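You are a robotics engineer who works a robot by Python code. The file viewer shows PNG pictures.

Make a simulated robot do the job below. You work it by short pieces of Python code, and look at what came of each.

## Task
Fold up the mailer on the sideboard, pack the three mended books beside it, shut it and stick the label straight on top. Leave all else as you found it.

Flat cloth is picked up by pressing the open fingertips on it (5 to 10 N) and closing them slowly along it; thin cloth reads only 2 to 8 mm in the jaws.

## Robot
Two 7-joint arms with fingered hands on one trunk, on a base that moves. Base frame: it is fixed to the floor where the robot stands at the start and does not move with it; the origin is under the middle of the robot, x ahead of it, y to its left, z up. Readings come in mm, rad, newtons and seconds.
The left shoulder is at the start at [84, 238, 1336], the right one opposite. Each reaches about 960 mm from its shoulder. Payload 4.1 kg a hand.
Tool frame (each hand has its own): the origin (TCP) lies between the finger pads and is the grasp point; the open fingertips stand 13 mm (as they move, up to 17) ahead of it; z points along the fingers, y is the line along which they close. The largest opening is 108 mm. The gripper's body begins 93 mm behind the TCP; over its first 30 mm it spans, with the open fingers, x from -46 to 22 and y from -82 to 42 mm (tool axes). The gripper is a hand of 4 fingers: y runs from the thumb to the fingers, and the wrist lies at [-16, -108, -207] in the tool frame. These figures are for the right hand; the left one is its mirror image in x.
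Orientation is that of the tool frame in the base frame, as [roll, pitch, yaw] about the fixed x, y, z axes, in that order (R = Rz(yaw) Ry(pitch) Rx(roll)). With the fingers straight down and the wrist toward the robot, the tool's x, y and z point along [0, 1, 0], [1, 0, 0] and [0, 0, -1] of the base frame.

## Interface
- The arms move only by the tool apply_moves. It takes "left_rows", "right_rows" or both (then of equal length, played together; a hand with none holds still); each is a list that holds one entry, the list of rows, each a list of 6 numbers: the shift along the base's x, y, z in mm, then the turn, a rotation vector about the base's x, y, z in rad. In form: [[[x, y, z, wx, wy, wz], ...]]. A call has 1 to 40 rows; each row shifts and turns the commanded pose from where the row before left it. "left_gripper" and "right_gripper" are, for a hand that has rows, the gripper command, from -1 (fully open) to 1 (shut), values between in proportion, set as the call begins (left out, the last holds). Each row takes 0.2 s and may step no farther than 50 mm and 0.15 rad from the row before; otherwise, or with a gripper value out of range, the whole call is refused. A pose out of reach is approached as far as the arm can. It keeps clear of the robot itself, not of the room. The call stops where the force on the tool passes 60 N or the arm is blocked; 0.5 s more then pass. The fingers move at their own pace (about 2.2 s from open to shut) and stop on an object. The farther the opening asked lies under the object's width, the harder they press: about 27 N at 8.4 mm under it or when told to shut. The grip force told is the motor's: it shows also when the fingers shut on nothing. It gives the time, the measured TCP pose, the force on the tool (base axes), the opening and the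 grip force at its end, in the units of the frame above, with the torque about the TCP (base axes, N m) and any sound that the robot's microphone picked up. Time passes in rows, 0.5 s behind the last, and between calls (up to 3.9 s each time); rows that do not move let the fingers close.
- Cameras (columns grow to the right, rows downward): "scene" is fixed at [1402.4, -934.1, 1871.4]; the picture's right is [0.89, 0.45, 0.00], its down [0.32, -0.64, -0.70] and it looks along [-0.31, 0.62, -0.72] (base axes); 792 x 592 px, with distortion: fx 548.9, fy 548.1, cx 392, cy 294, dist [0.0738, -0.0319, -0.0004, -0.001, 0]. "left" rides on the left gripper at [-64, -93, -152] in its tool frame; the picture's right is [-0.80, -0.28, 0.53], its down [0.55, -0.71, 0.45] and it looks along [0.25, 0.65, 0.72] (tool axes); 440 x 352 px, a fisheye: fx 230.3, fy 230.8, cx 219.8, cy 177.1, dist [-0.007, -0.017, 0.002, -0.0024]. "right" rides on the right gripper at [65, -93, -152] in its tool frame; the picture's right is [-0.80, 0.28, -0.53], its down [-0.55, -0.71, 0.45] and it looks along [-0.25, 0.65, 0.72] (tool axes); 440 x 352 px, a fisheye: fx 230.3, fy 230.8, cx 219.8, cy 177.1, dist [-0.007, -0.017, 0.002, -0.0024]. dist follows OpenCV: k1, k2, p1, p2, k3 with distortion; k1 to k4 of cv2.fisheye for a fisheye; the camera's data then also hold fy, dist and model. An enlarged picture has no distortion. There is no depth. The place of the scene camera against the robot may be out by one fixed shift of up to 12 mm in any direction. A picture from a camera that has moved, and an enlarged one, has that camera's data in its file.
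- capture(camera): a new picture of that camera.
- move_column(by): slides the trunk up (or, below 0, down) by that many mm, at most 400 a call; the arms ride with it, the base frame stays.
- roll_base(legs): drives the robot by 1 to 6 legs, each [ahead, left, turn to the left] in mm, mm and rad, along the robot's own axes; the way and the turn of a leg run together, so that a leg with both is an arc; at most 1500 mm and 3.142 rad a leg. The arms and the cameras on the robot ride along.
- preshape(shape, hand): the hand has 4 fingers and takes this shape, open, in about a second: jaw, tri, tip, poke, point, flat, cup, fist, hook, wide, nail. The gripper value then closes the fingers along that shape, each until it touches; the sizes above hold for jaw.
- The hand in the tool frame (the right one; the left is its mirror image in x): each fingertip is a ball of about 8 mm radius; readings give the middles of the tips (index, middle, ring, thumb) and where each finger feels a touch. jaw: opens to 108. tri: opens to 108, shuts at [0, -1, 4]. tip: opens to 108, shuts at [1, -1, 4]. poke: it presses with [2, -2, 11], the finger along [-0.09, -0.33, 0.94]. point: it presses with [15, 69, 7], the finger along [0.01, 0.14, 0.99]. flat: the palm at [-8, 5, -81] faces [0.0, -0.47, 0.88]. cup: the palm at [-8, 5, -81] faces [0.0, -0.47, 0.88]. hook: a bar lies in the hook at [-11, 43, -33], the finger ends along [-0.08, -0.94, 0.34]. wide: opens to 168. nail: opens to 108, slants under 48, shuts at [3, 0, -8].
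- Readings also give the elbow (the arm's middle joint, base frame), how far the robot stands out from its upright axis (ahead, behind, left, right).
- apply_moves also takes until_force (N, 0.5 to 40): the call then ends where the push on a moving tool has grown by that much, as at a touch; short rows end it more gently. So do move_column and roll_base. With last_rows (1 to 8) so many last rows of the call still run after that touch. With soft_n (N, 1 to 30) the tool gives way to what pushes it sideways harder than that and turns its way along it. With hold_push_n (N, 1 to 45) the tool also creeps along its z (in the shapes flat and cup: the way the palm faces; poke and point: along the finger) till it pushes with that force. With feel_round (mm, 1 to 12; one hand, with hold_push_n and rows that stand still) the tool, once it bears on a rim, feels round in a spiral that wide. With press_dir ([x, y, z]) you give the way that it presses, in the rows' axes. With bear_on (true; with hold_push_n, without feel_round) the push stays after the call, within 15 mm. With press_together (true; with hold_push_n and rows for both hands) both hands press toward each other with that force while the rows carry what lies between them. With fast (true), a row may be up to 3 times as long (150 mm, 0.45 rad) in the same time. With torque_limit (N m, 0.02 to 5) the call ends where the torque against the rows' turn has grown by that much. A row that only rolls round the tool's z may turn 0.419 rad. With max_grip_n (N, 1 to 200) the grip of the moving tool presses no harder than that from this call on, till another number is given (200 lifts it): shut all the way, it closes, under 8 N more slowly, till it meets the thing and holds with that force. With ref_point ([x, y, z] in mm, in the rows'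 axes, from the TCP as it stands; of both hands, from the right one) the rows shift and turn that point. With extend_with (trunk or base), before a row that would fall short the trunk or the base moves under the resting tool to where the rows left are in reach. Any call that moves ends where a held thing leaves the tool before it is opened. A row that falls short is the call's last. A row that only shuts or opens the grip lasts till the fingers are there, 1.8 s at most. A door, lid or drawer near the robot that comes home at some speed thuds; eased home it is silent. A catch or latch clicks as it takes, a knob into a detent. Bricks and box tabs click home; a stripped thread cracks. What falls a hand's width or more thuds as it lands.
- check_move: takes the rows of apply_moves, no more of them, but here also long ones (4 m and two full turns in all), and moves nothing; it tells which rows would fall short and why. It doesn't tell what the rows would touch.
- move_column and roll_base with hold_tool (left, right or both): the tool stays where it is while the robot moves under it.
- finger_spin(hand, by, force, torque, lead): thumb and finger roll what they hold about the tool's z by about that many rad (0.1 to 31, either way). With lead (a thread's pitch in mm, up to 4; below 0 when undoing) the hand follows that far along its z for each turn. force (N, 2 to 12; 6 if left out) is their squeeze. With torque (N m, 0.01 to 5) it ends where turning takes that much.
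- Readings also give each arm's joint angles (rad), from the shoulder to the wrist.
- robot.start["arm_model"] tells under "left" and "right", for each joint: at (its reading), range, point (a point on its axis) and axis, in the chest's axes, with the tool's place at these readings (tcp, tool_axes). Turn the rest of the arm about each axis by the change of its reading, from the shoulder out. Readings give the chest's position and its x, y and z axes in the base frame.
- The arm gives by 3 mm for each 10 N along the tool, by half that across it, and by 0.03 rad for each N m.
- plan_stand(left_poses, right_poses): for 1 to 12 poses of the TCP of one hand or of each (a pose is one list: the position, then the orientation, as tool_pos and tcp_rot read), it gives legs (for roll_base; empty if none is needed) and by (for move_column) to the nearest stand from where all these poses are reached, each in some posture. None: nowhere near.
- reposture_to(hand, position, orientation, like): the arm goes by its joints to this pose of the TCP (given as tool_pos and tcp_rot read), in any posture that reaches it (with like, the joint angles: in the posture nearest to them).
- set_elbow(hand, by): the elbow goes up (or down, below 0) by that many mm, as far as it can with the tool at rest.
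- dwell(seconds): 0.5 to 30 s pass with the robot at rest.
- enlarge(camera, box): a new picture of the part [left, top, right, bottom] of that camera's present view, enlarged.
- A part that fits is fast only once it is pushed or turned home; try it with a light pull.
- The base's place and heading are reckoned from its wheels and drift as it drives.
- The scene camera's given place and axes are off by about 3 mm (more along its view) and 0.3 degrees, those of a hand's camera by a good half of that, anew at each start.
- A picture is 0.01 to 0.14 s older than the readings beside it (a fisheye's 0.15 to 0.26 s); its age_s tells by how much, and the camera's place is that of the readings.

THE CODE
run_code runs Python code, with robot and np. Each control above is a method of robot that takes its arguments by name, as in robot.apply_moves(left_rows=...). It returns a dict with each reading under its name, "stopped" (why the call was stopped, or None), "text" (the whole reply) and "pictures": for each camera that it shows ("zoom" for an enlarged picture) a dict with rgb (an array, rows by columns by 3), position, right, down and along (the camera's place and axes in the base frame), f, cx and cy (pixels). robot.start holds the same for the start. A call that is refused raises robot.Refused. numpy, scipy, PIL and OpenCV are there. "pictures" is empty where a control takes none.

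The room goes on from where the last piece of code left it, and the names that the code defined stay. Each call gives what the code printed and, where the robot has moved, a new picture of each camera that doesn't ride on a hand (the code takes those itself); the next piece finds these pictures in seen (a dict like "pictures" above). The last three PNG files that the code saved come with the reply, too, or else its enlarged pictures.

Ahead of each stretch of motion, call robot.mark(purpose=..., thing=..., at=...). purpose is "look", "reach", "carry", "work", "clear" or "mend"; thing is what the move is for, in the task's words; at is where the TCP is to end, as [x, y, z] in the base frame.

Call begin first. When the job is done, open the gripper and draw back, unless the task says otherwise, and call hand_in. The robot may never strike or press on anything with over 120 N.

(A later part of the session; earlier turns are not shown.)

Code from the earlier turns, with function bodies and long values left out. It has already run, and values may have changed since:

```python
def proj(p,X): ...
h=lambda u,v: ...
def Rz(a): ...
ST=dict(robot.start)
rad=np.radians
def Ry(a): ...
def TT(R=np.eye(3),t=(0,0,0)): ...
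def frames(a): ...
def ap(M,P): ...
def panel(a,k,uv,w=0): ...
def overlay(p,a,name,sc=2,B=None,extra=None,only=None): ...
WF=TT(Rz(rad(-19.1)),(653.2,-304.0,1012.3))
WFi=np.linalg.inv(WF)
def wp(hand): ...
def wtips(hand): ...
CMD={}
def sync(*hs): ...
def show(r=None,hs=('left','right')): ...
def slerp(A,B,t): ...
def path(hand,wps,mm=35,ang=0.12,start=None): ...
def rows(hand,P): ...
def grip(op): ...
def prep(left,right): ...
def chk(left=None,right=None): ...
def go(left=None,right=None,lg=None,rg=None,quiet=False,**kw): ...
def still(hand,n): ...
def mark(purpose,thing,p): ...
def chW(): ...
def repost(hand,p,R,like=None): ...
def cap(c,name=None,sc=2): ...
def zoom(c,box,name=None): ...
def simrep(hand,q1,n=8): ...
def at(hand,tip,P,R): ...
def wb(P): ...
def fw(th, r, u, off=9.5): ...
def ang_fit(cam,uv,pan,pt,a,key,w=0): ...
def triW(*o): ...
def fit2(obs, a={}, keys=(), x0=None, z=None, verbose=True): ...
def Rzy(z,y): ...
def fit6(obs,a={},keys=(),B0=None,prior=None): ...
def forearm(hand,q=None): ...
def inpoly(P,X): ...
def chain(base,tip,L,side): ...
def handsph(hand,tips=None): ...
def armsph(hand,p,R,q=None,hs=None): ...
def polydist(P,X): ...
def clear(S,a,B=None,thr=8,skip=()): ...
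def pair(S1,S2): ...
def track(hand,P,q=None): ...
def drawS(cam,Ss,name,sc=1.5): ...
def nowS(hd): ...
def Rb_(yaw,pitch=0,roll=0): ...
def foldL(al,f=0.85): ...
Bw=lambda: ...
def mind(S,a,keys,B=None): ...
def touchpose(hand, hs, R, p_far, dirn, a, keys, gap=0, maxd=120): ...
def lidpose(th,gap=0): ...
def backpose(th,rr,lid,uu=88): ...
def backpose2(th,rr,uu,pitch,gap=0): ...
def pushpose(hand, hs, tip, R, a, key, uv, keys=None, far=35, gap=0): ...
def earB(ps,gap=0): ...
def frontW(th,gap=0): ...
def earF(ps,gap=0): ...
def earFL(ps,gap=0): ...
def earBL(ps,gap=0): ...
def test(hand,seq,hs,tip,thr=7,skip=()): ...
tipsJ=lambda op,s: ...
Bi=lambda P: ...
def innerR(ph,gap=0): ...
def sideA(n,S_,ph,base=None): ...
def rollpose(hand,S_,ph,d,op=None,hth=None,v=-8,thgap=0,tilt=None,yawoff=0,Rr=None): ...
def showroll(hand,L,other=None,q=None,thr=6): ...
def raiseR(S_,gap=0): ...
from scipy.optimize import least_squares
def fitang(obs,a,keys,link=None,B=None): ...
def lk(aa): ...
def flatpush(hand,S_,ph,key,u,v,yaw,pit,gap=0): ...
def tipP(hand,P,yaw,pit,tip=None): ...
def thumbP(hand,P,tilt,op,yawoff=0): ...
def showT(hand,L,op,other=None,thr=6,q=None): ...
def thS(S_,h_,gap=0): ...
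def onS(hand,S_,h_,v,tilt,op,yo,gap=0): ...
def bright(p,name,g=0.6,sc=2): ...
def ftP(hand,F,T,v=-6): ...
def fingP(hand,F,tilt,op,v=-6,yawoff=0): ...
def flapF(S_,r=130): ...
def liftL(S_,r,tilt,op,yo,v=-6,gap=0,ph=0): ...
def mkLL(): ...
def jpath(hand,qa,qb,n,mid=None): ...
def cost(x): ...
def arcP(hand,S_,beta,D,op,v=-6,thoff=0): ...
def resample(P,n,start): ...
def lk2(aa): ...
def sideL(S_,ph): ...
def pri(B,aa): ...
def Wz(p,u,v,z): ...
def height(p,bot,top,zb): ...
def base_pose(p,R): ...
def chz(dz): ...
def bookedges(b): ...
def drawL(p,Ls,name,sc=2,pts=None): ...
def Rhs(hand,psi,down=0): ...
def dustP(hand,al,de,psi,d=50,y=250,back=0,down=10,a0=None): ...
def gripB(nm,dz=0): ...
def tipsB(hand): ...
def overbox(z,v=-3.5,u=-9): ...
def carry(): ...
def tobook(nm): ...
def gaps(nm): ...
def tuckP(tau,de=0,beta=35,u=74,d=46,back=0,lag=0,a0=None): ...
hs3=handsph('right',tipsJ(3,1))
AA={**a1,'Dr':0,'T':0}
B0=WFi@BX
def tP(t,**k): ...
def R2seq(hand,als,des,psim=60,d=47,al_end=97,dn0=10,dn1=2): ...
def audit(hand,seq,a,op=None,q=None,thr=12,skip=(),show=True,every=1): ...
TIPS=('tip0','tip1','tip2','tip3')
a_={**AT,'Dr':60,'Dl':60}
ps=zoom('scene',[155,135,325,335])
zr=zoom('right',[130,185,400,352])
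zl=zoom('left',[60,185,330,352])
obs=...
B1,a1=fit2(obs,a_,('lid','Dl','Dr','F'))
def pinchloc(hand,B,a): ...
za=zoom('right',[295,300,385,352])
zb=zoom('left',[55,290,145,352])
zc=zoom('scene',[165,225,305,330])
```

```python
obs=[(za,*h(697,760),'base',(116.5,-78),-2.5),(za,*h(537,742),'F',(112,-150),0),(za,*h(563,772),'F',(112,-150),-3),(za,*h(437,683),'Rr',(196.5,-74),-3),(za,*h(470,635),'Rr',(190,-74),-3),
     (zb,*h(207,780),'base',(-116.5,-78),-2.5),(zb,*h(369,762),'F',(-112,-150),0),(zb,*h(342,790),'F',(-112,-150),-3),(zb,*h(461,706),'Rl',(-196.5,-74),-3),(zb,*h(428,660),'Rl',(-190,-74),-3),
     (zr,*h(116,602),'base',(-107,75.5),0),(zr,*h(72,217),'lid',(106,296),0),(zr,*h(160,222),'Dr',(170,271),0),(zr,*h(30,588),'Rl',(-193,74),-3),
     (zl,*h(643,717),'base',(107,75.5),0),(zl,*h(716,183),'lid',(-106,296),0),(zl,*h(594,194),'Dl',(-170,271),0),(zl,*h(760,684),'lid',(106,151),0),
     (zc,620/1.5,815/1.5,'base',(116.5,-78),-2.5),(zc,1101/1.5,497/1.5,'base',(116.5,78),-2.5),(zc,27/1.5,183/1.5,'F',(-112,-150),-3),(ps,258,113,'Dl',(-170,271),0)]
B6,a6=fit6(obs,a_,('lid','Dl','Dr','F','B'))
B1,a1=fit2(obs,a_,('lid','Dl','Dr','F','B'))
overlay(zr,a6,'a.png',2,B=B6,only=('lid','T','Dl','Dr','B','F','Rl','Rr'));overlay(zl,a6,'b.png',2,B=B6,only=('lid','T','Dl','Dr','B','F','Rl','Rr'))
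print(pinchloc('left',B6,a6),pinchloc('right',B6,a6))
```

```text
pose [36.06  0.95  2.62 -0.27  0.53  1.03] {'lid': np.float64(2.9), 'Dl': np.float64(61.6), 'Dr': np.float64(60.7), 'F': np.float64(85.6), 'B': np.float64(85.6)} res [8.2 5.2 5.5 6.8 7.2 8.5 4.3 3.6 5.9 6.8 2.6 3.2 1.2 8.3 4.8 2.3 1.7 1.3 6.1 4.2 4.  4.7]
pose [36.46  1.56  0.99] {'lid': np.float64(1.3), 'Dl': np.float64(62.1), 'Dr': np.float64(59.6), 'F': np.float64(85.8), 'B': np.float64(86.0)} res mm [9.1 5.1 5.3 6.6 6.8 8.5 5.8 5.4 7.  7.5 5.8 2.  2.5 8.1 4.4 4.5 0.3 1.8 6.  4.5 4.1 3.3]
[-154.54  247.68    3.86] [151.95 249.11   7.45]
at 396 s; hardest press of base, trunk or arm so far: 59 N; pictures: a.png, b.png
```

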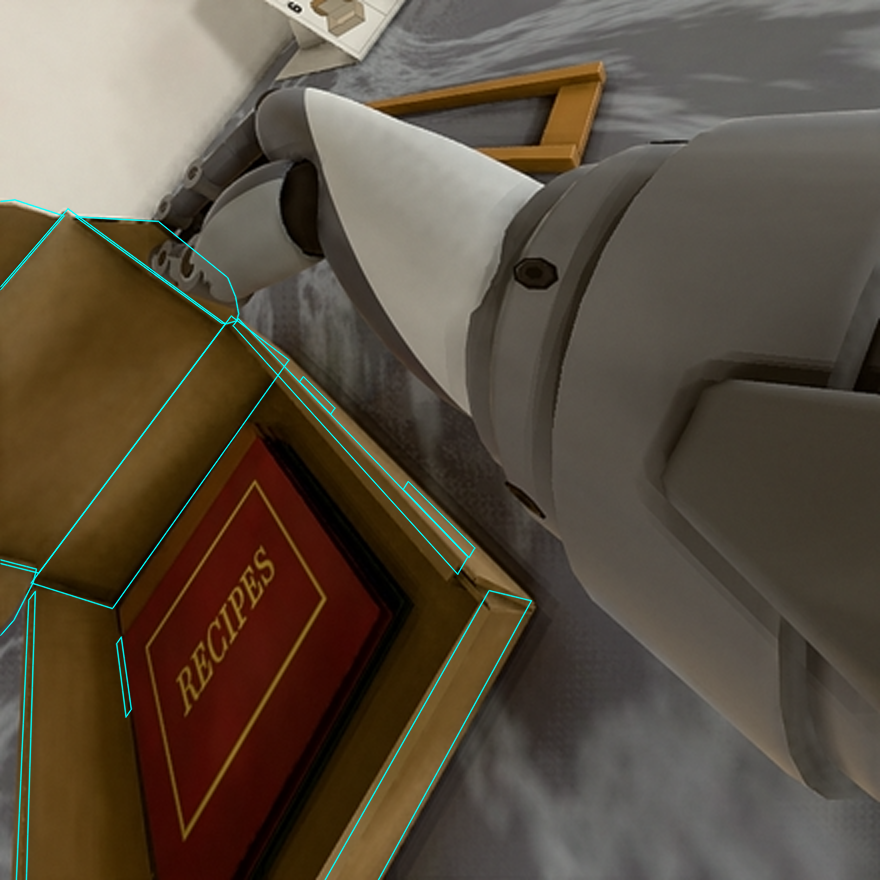

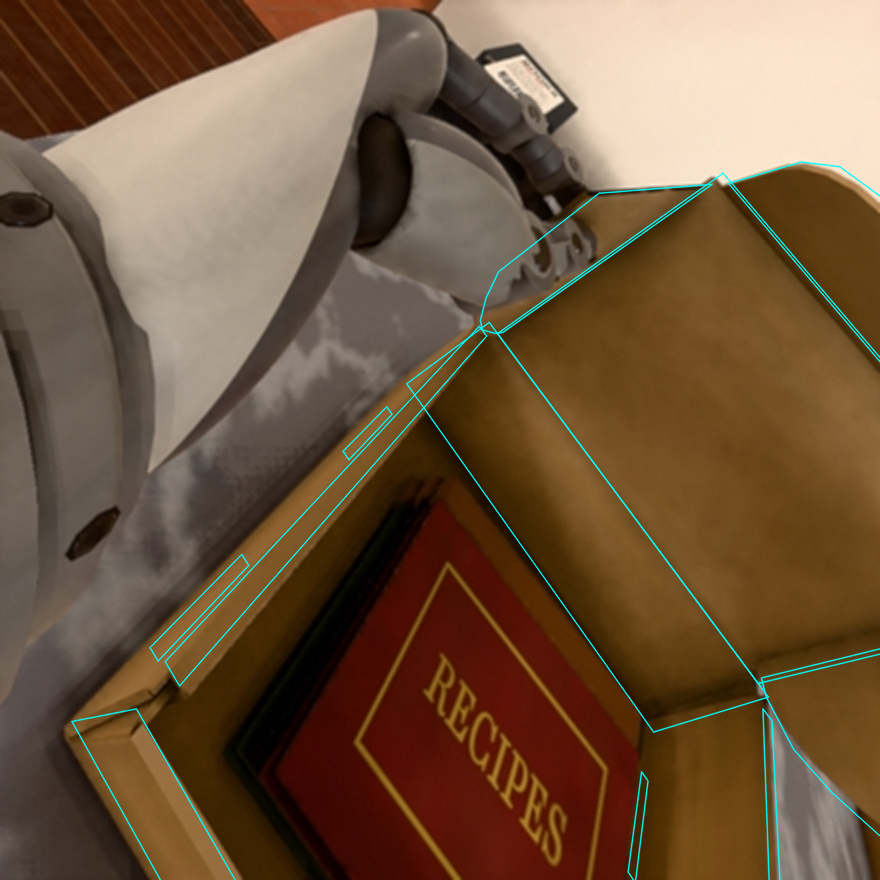

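```python
def P_(c,u,v,z): return Wz(c,*h(u,v),z).round(1)
print('scene bottom FR,BR',Wz(zc,620/1.5,815/1.5,-1.5),Wz(zc,1101/1.5,497/1.5,-1.5))
print('R bottom FR',P_(za,697,760,-1.5),' L bottom FL',P_(zb,207,780,-1.5))
for z in(70,73,76):
    print(z,'R: Ftop in',P_(za,537,742,z),'out',P_(za,563,772,z),'strip',P_(za,437,683,z),P_(za,470,635,z),'S top',P_(za,520,668,z),'farL strip',P_(zr,30,588,z))
    print(z,'L: Ftop in',P_(zb,369,762,z),'out',P_(zb,342,790,z),'strip',P_(zb,461,706,z),P_(zb,428,660,z),'S top',P_(zb,380,690,z),'farR hinge',P_(zl,760,684,z))
print('inner back bottoms',P_(zr,116,602,1.5),P_(zl,643,717,1.5))
print(ap(WFi,za['position']),ap(WFi,zb['position']),za['f'],zr['f'],za.get('age_s'))
```

```text
scene bottom FR,BR [152.59 -68.61  -1.5 ] [147.66  85.62  -1.5 ]
R bottom FR [149.8 -73.8  -1.5]  L bottom FL [-74.4 -77.6  -1.5]
70 R: Ftop in [146.9 -77.   70. ] out [146.9 -79.3  70. ] strip [142.7 -69.2  70. ] [149.3 -69.4  70. ] S top [151.  -73.6  70. ] farL strip [-85.3  82.8  70. ]
70 L: Ftop in [-70.8 -80.8  70. ] out [-71.  -83.2  70. ] strip [-67.2 -73.2  70. ] [-73.7 -73.7  70. ] S top [-75.4 -77.7  70. ] farR hinge [146.4  88.1  70. ]
73 R: Ftop in [147.4 -77.6  73. ] out [147.4 -79.9  73. ] strip [143.3 -70.   73. ] [149.8 -70.2  73. ] S top [151.5 -74.2  73. ] farL strip [-81.2  79.7  73. ]
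73 L: Ftop in [-71.3 -81.4  73. ] out [-71.5 -83.8  73. ] strip [-67.7 -74.   73. ] [-74.2 -74.4  73. ] S top [-75.8 -78.5  73. ] farR hinge [142.5  84.8  73. ]
76 R: Ftop in [147.9 -78.2  76. ] out [147.9 -80.5  76. ] strip [143.9 -70.7  76. ] [150.3 -70.9  76. ] S top [151.9 -74.9  76. ] farL strip [-77.1  76.6  76. ]
76 L: Ftop in [-71.8 -82.1  76. ] out [-72.  -84.4  76. ] strip [-68.3 -74.8  76. ] [-74.6 -75.2  76. ] S top [-76.3 -79.2  76. ] farR hinge [138.7  81.5  76. ]
inner back bottoms [-74.5  75.    1.5] [138.2  77.2   1.5]
[ 180.17 -117.51  263.9 ] [-102.86 -124.09  264.1 ] 488.0 164.1 0.21
at 396 s; hardest press of base, trunk or arm so far: 59 N; pictures: none, as the robot has not moved
```

```python
BX=WF@TT(Rz(rad(1.0)),(36.5,1.8,B0[2,3])); AA.update(B=86,F=86,lid=4,Dl=0,Dr=0); AT={**AA,'T':53}
als2=[65,73,81,88,94,98]; des2=[-2.7,-2.2,-1.6,-1,-.5,0]
SR,aa=R2seq('right',als2,des2,psim=62,d=46.5,al_end=98); SL,_=R2seq('left',als2,des2,psim=62,d=48,al_end=98)
print(SR[0][0]-CMD['right'][0],SL[0][0]-CMD['left'][0])
qL=audit('left',SL,aa,op=3,skip=TIPS,thr=8,every=2); qR=audit('right',SR,aa,op=3,skip=TIPS,thr=8,every=2)
print([pair(armsph('left',*SL[i],qL[i],handsph('left',tipsJ(3,-1))),armsph('right',*SR[i],qR[i],hs3)) for i in range(6)])
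_=chk(left=SL[1:],right=SR[1:])
```

```text
[-1.91 -4.16  1.52] [-1.71 -5.06  1.58]
0 [-128.   41.  174.] [ 0.98  0.93 -1.44  2.41  2.77  1.7   0.01] arm-table 126 th-Dl:3 f0-Dl:7
2 [-115.   35.  173.] [ 0.7   0.79 -1.14  2.41  2.65  1.75 -0.27] arm-table 127 th-Dl:1 f0-Dl:7
4 [-104.   32.  172.] [ 0.46  0.63 -0.91  2.4   2.52  1.66 -0.52] arm-table 114 th-Dl:1 f0-Dl:4 f1-Dl:6
5 [-101.   32.  172.] [ 0.37  0.57 -0.83  2.4   2.48  1.58 -0.61] arm-table 115 f0-Dl:1 f1-Dl:3 th-Dl:5 f2-Dl:6
left least arm-table 114
0 [128.  42. 174.] [-0.06  0.16 -0.5   2.17 -0.65 -0.8   2.14] arm-table 115 th-Dr:3 f0-Dr:7
2 [115.  36. 173.] [-0.11 -0.01 -0.51  2.13 -0.84 -0.81  2.15] arm-table 117 th-Dr:1 f0-Dr:7
4 [104.  34. 172.] [-0.12 -0.06 -0.53  2.09 -0.96 -0.82  2.21] arm-table 115 th-Dr:1 f0-Dr:4 f1-Dr:6
5 [101.  33. 172.] [-0.12 -0.06 -0.54  2.09 -0.98 -0.82  2.23] arm-table 114 f0-Dr:1 f1-Dr:3 th-Dr:5 f2-Dr:6
right least arm-table 114
['wrist/fore:197', 'wrist/fore:151', 'wrist/fore:112', 'wrist/fore:84', 'wrist/fore:65', 'wrist/fore:55']
check 5 rows: every row is in reach
left fingertips at the last pose, as now bent (base frame): [[598.0, -244.0, 1191.0], [596.0, -247.0, 1174.0], [591.0, -252.0, 1157.0], [607.0, -257.0, 1185.0]]
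right fingertips at the last pose, as now bent (base frame): [[798.0, -307.0, 1192.0], [799.0, -312.0, 1173.0], [799.0, -319.0, 1156.0], [784.0, -313.0, 1184.0]]
at 396 s; hardest press of base, trunk or arm so far: 59 N; pictures: scene
```

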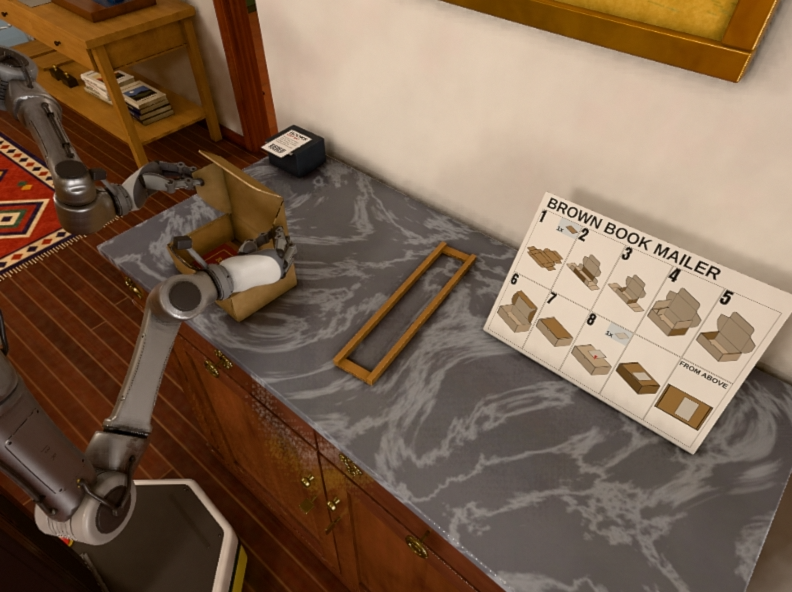

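```python
r=go(left=SL[1:],right=SR[1:])
a_={**AT,'Dr':90,'Dl':90}
zr=zoom('right',[120,170,330,352]); overlay(zr,a_,'b.png',2,only=('lid','T','Dl','Dr','B','F','Rl','Rr'))
zl=zoom('left',[110,170,320,352]); overlay(zl,a_,'c.png',2,only=('lid','T','Dl','Dr','B','F','Rl','Rr'))
ps=zoom('scene',[155,135,325,335]); overlay(ps,a_,'a.png',1,only=('lid','T','Dr','Dl','B','Sr','F','Sl'))
```

```text
t 397.3 stopped: None ['left_touch: [[-10.0, 2.5, 7.2], [5.8, 5.2, 12.1], -, [-0.3, -9.5, -7.6]]', 'right_touch: [[9.5, 1.8, 6.9], [-5.2, 2.7, 10.9], [-27.1, -3.0, 3.4], [2.0, -9.8, -7.5]]', "left joints allow a turn about the tool's z of: [4.189, -0.524]", "right joints allow a turn about the tool's z of: [0.524, -6.283]", 'hardest press of base, trunk or arm so far: 59 N']
  L [-71.3  28.1 171.8] ypr [ 64.3  -0.4 -79.6] err [-6.4 -3.4 -0.6] F [-8.9 -1.5  2.1] open 2.3 g 10.0 q [ 0.94  0.74 -1.4   2.4   2.73  2.01 -0.08] elb [-394. -141.  265.]
  R [141.7  35.6 170.9] ypr [-65.   -3.2  79.8] err [ 4.7 -0.9 -1.5] F [9.5 0.3 0.4] open 0.0 g 10.1 q [-0.04  0.11 -0.65  2.11 -0.99 -1.    2.39] elb [ 297. -446.   31.]
at 397 s; hardest press of base, trunk or arm so far: 59 N; pictures: scene, b.png, c.png, a.png
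```

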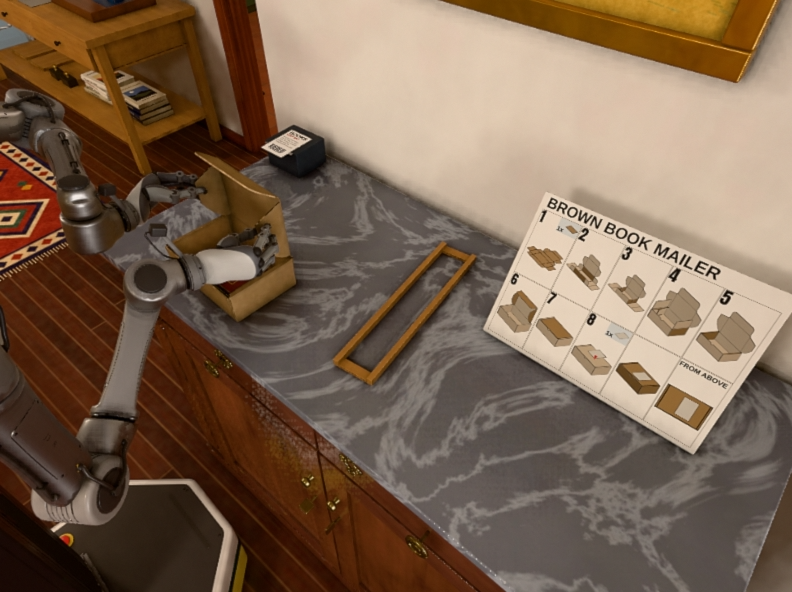

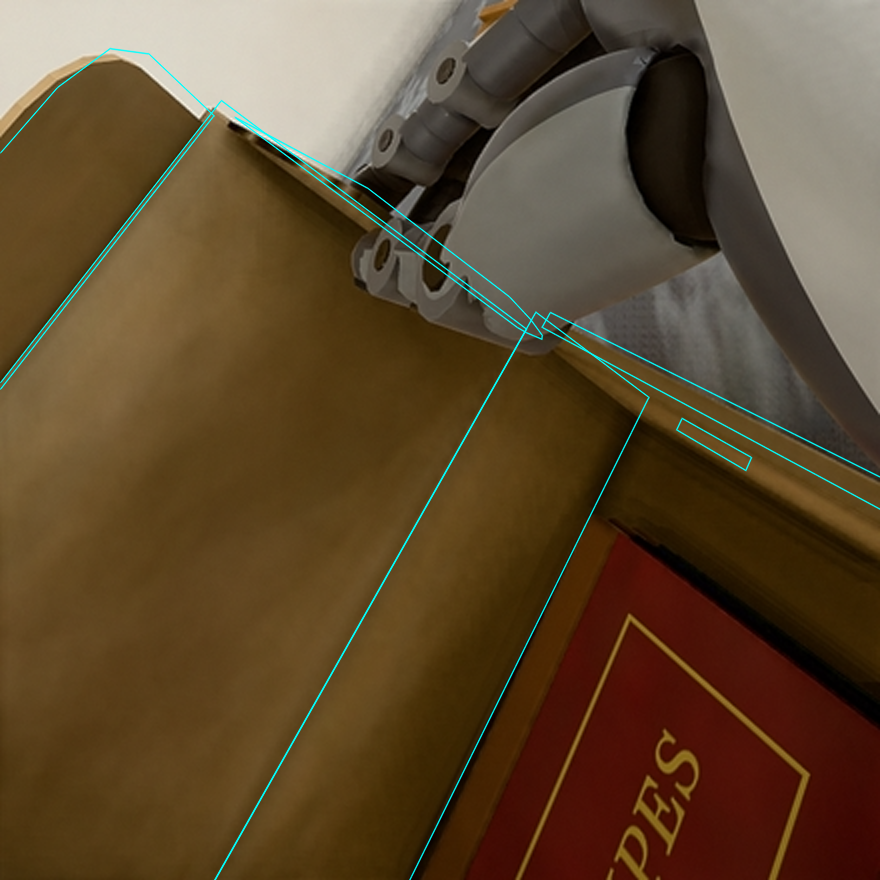

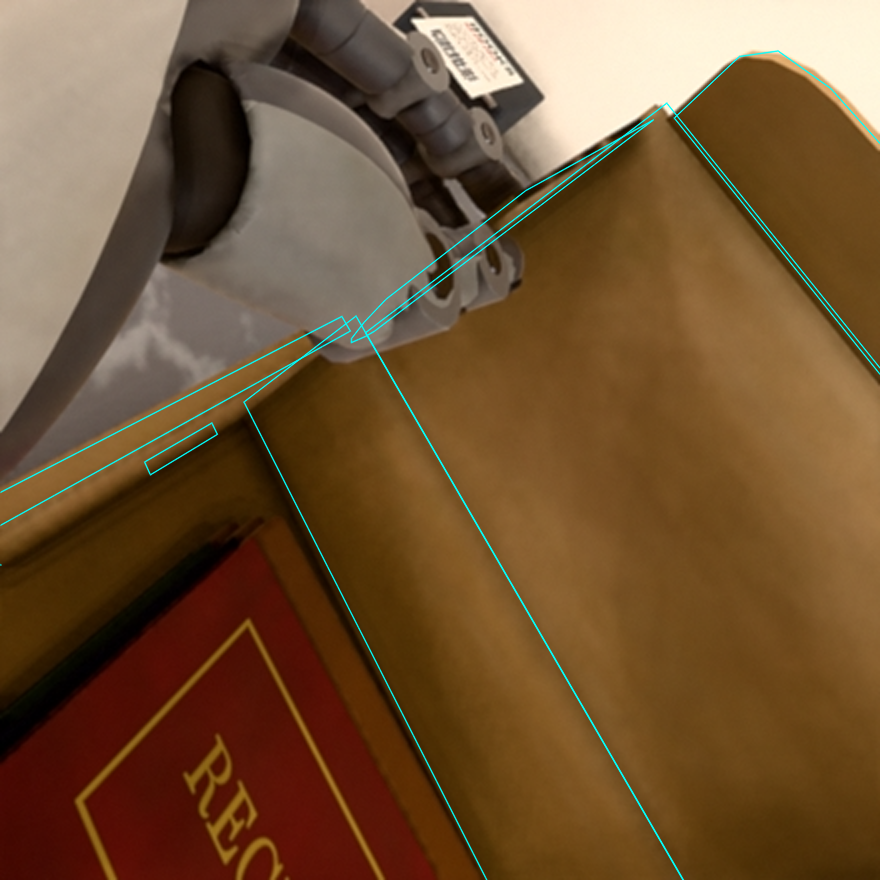

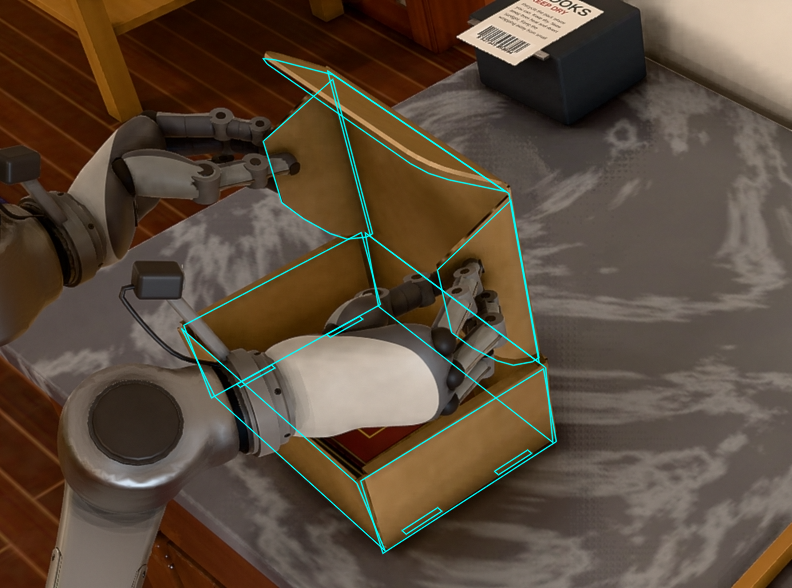

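```python
z1=zoom('right',[160,190,240,270]); overlay(z1,a_,'a.png',2,only=('lid','Dr'))
z2=zoom('left',[200,190,280,270]); overlay(z2,a_,'b.png',2,only=('lid','Dl'))
z3=zoom('scene',[185,145,300,265]); overlay(z3,a_,'c.png',1.5,only=('lid','Dl','Dr','Rr','Rl'))
```

```text
at 397 s; hardest press of base, trunk or arm so far: 59 N; pictures: a.png, b.png, c.png
```

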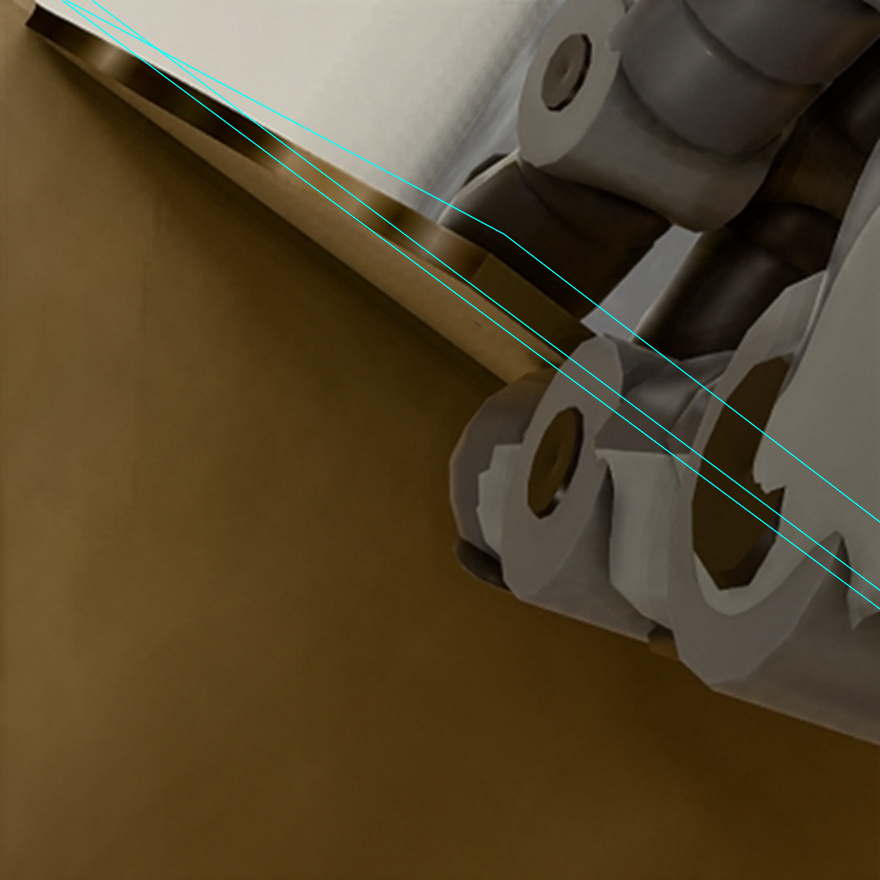

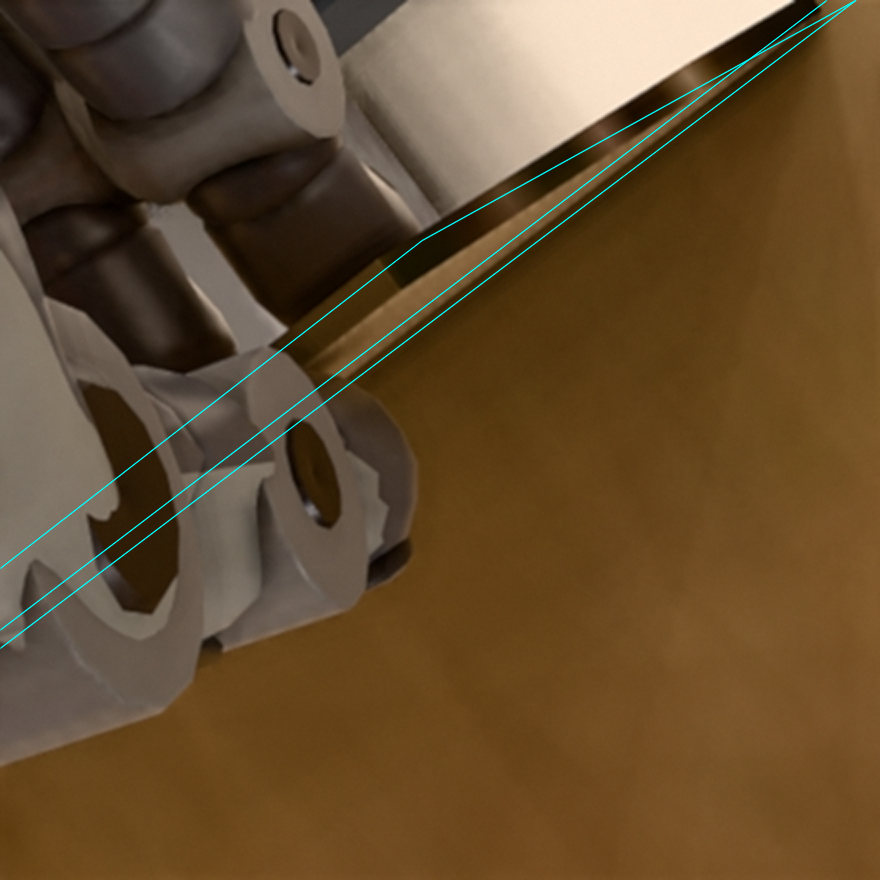

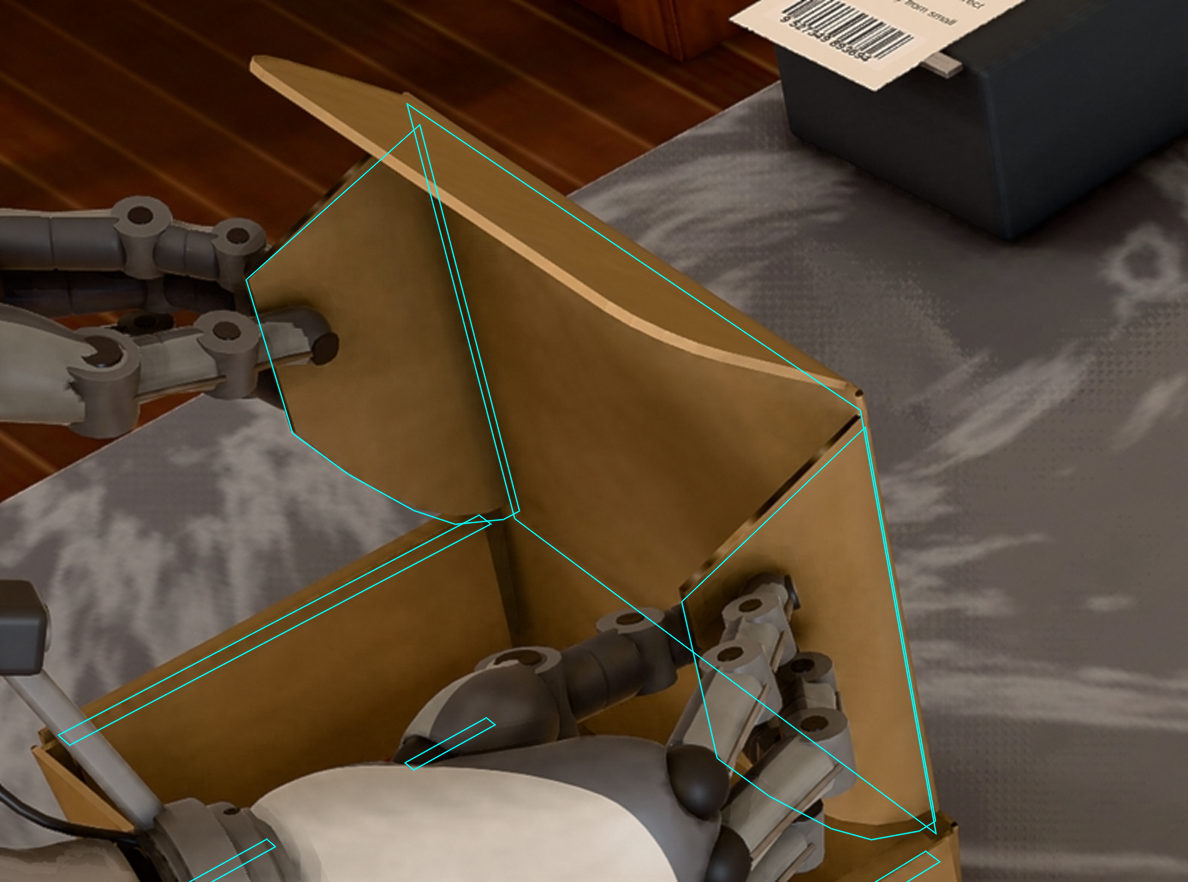

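```python
def flapfit(cam,k,pts):
    s=1 if k=='Dr' else -1
    def f(x):
        B=WF@TT(np.eye(3),(x[0],0,x[1]))@WFi@BX; aa={**AT,k:x[2]}; out=[]
        for (u,v),pp,w in pts:
            X=ap(B,panel(aa,k,[pp],w)); d=np.linalg.norm(X[0]-cam['position']); out+=list((proj(cam,X)[0]-h(u,v))*d/cam['f'])
        return np.array(out)
    s_=least_squares(f,[0,0,90]); print(k,s_.x.round(1),s_.fun.round(1))
flapfit(z1,'Dr',[((28,24),(107.5,292.5),0),((472,283),(170,271),0),((488,252),(170,271),-3)])
flapfit(z2,'Dl',[((822,10),(-107.5,292.5),0),((400,290),(-170,271),0),((381,259),(-170,271),-3)])
for hd in('left','right'): print(hd,Bi(wtips(hd)).round(1).tolist())
```

```text
Dr [-3.7  0.3 90.7] [ 0.4  0.3 -0.5 -0.   0.1 -0.3]
Dl [-1.  -3.2 92.8] [-0.7  0.6  0.6 -0.2  0.2 -0.4]
left [[-111.1, 35.2, 179.5], [-113.5, 33.7, 161.1], [-113.5, 26.6, 145.0], [-95.9, 26.2, 172.1]]
right [[108.3, 40.4, 180.1], [109.4, 36.7, 161.3], [109.8, 28.8, 143.3], [94.2, 29.1, 171.1]]
at 397 s; hardest press of base, trunk or arm so far: 59 N; pictures: none, as the robot has not moved
```

```python
des3=[3,8,13,18,23,28,33,37,41]; als3=[99.5]+[100]*8
SR,aa=R2seq('right',als3,des3,psim=62,d=46.5,al_end=98); SL,_=R2seq('left',[99]*9,des3,psim=61,d=48,al_end=98)
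qL=audit('left',SL,aa,op=3,skip=TIPS,thr=8,every=4); qR=audit('right',SR,aa,op=3,skip=TIPS,thr=8,every=4)
print([pair(armsph('left',*SL[i],qL[i],handsph('left',tipsJ(3,-1))),armsph('right',*SR[i],qR[i],hs3)) for i in range(0,9,2)], pair(nowS('left'),nowS('right')))
_=chk(left=SL,right=SR)
```

```text
0 [-100.   26.  169.] [ 0.75  0.72 -1.23  2.4   2.6   1.87 -0.25] arm-table 122 f0-Dl:-0 f1-Dl:2 f2-Dl:5 th-Dl:5
4 [-100.   -4.  145.] [ 0.24  0.57 -0.92  2.41  2.28  1.49 -0.5 ] arm-table 102 f0-Dl:0 f1-Dl:2 f2-Dl:4 th-Dl:5
8 [-100.  -22.  116.] [ 0.02  0.48 -0.84  2.35  2.1   1.25 -0.46] arm-table 82 f0-Dl:0 f1-Dl:2 f2-Dl:3 th-Dl:5 f2-Sl:6 f2-Rl:6 f2-Il:8
left least arm-table 82
0 [100.  28. 169.] [-0.07  0.08 -0.63  2.09 -1.01 -0.93  2.39] arm-table 109 f0-Dr:-0 f1-Dr:2 f2-Dr:5 th-Dr:6
4 [100.  -2. 146.] [-0.26 -0.02 -0.56  2.05 -1.21 -0.65  2.53] arm-table 87 f0-Dr:-0 f1-Dr:1 f2-Dr:3 th-Dr:6
8 [100. -21. 117.] [-0.34  0.01 -0.52  1.96 -1.49 -0.54  2.89] arm-table 69 f0-Dr:-0 f1-Dr:1 f2-Dr:3 th-Dr:6 f2-Sr:7 f2-Rr:7
right least arm-table 69
['wrist/fore:70', 'wrist/fore:68', 'wrist/fore:70', 'wrist/fore:77', 'wrist/fore:87'] wrist/fore:75
check 9 rows: every row is in reach
left fingertips at the last pose, as now bent (base frame): [[581.0, -296.0, 1137.0], [580.0, -296.0, 1118.0], [579.0, -302.0, 1101.0], [593.0, -311.0, 1129.0]]
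right fingertips at the last pose, as now bent (base frame): [[781.0, -359.0, 1139.0], [781.0, -361.0, 1120.0], [779.0, -366.0, 1101.0], [765.0, -365.0, 1130.0]]
at 397 s; hardest press of base, trunk or arm so far: 59 N; pictures: scene
```

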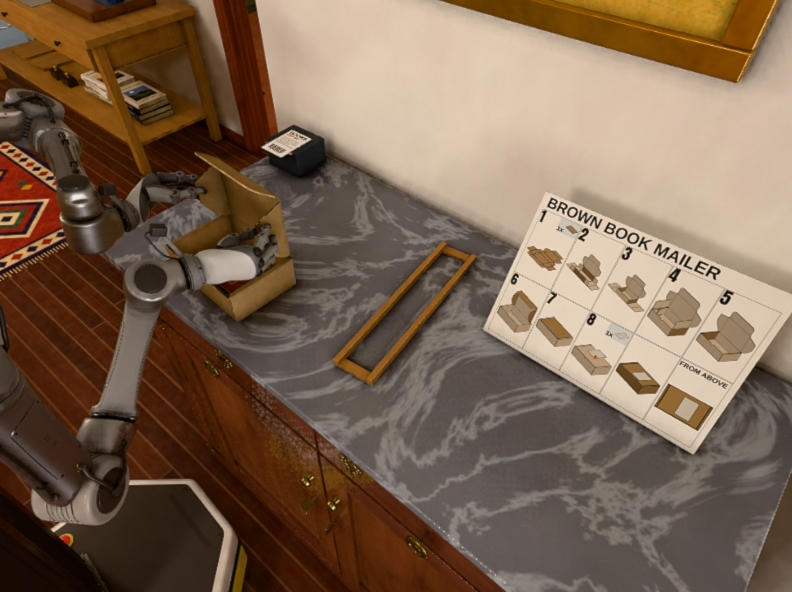

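```python
mark('work','lid of the mailer',SR[-1][0])
r=go(left=SL[:5],right=SR[:5])
a_={**AT,'Dr':91,'Dl':91,'lid':4+23}
zr=zoom('right',[140,170,350,352]); overlay(zr,a_,'b.png',2,only=('lid','T','Dl','Dr','B','F','Rl','Rr'))
zl=zoom('left',[90,170,300,352]); overlay(zl,a_,'c.png',2,only=('lid','T','Dl','Dr','B','F','Rl','Rr'))
ps=zoom('scene',[165,165,315,325]); overlay(ps,a_,'a.png',1.5,only=('lid','T','Dr','Dl','B','Sr','F','Sl'))
```

```text
t 398.9 stopped: None ['left_touch: [[-9.7, 3.5, 7.0], [5.9, 5.4, 13.4], -, [-1.0, -8.7, -5.1]]', 'right_touch: [[9.7, 2.8, 8.4], [-5.8, 3.6, 12.1], [-26.6, -1.7, 4.6], [0.7, -10.5, -6.8]]', "left joints allow a turn about the tool's z of: [4.014, -0.524]", "right joints allow a turn about the tool's z of: [1.047, -6.283]", 'hardest press of base, trunk or arm so far: 59 N']
  L [-68.8  -6.6 146.7] ypr [ 64.9  -2.2 -84.7] err [-5.2 -3.   1. ] F [-5.6 -1.2  7.4] open 1.2 g 10.2 q [ 0.72  0.72 -1.39  2.42  2.42  1.94 -0.14] elb [-403. -198.  201.]
  R [138.9  -1.2 146.8] ypr [-65.7  -3.9  85. ] err [ 2.9 -2.5  0.5] F [ 7.  -1.2  3.2] open 0.0 g 10.3 q [-0.13  0.2  -0.72  2.06 -1.2  -0.92  2.71] elb [ 328. -484.   37.]
at 399 s; hardest press of base, trunk or arm so far: 59 N; pictures: scene, b.png, c.png, a.png
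```

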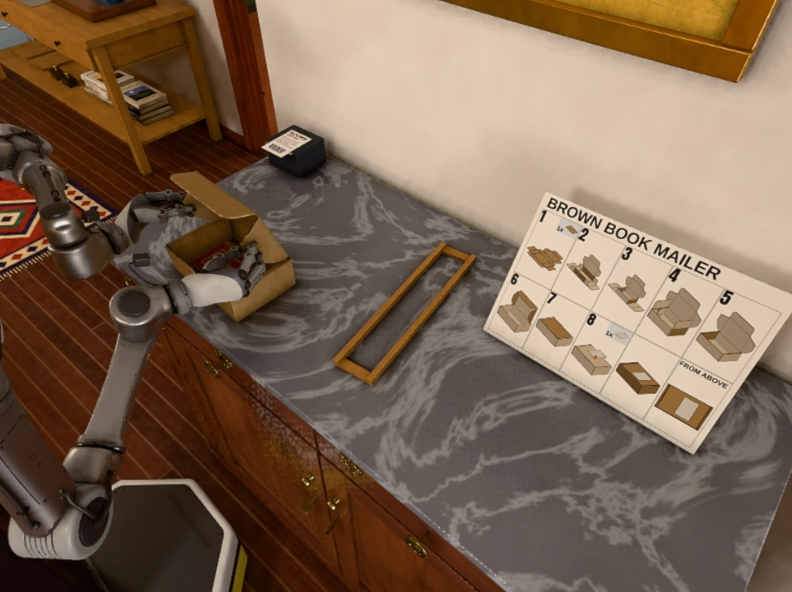

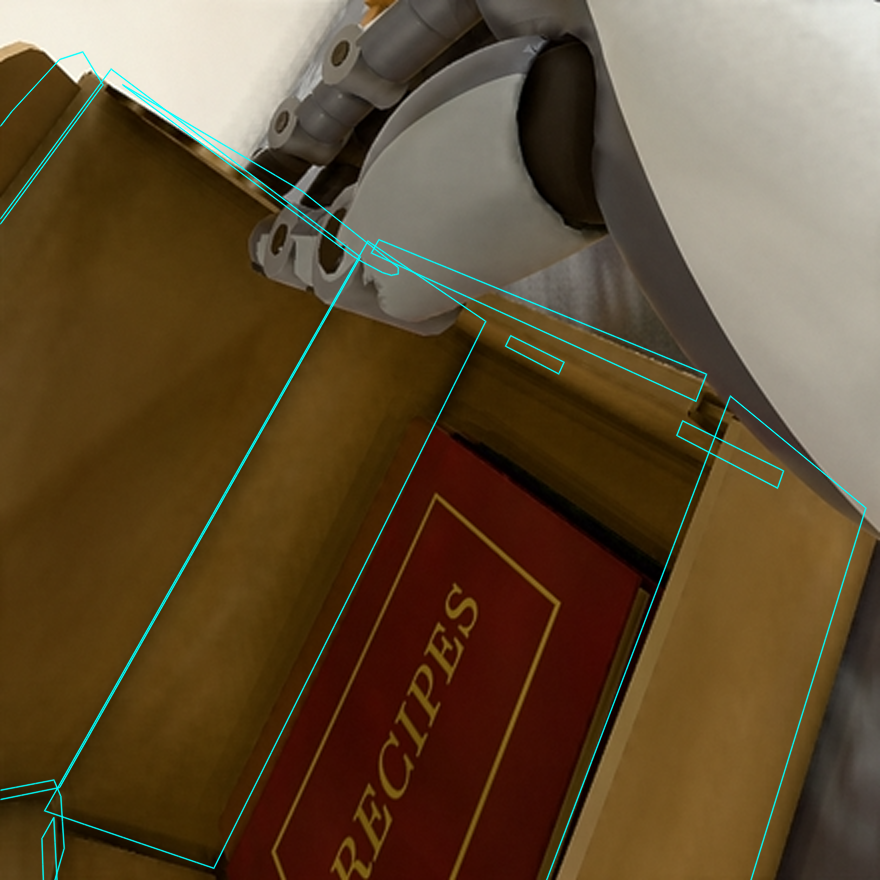

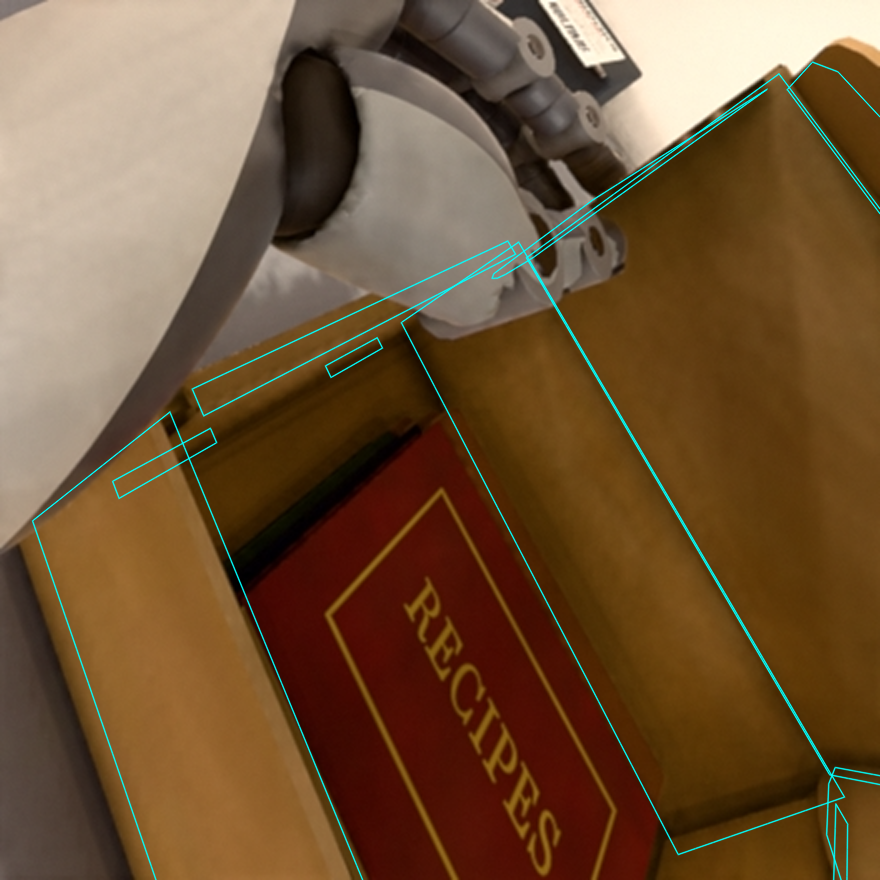

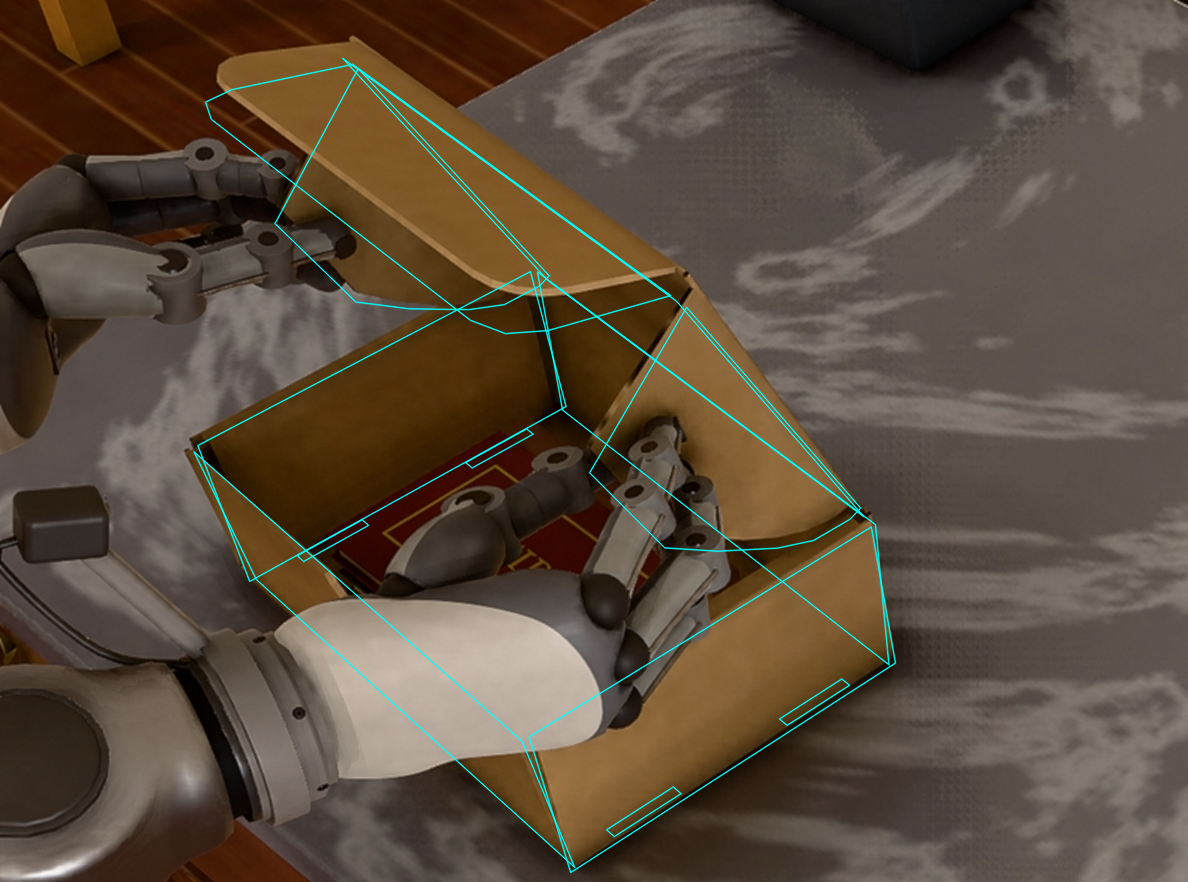

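```python
print([l for l in r['text'].split('\n') if 'torque' in l])
z1=zoom('right',[120,290,200,352]); bright(z1,'a.png',1.8,2)
z2=zoom('left',[240,290,320,352]); bright(z2,'b.png',1.5,2)
z3=zoom('scene',[255,230,305,280]); bright(z3,'c.png',1.2,1.2)
```

```text
['left_wrist_torque: [0.17, -0.06, 0.29]', 'right_wrist_torque: [0.24, -0.05, -0.32]']
at 399 s; hardest press of base, trunk or arm so far: 59 N; pictures: a.png, b.png, c.png
```

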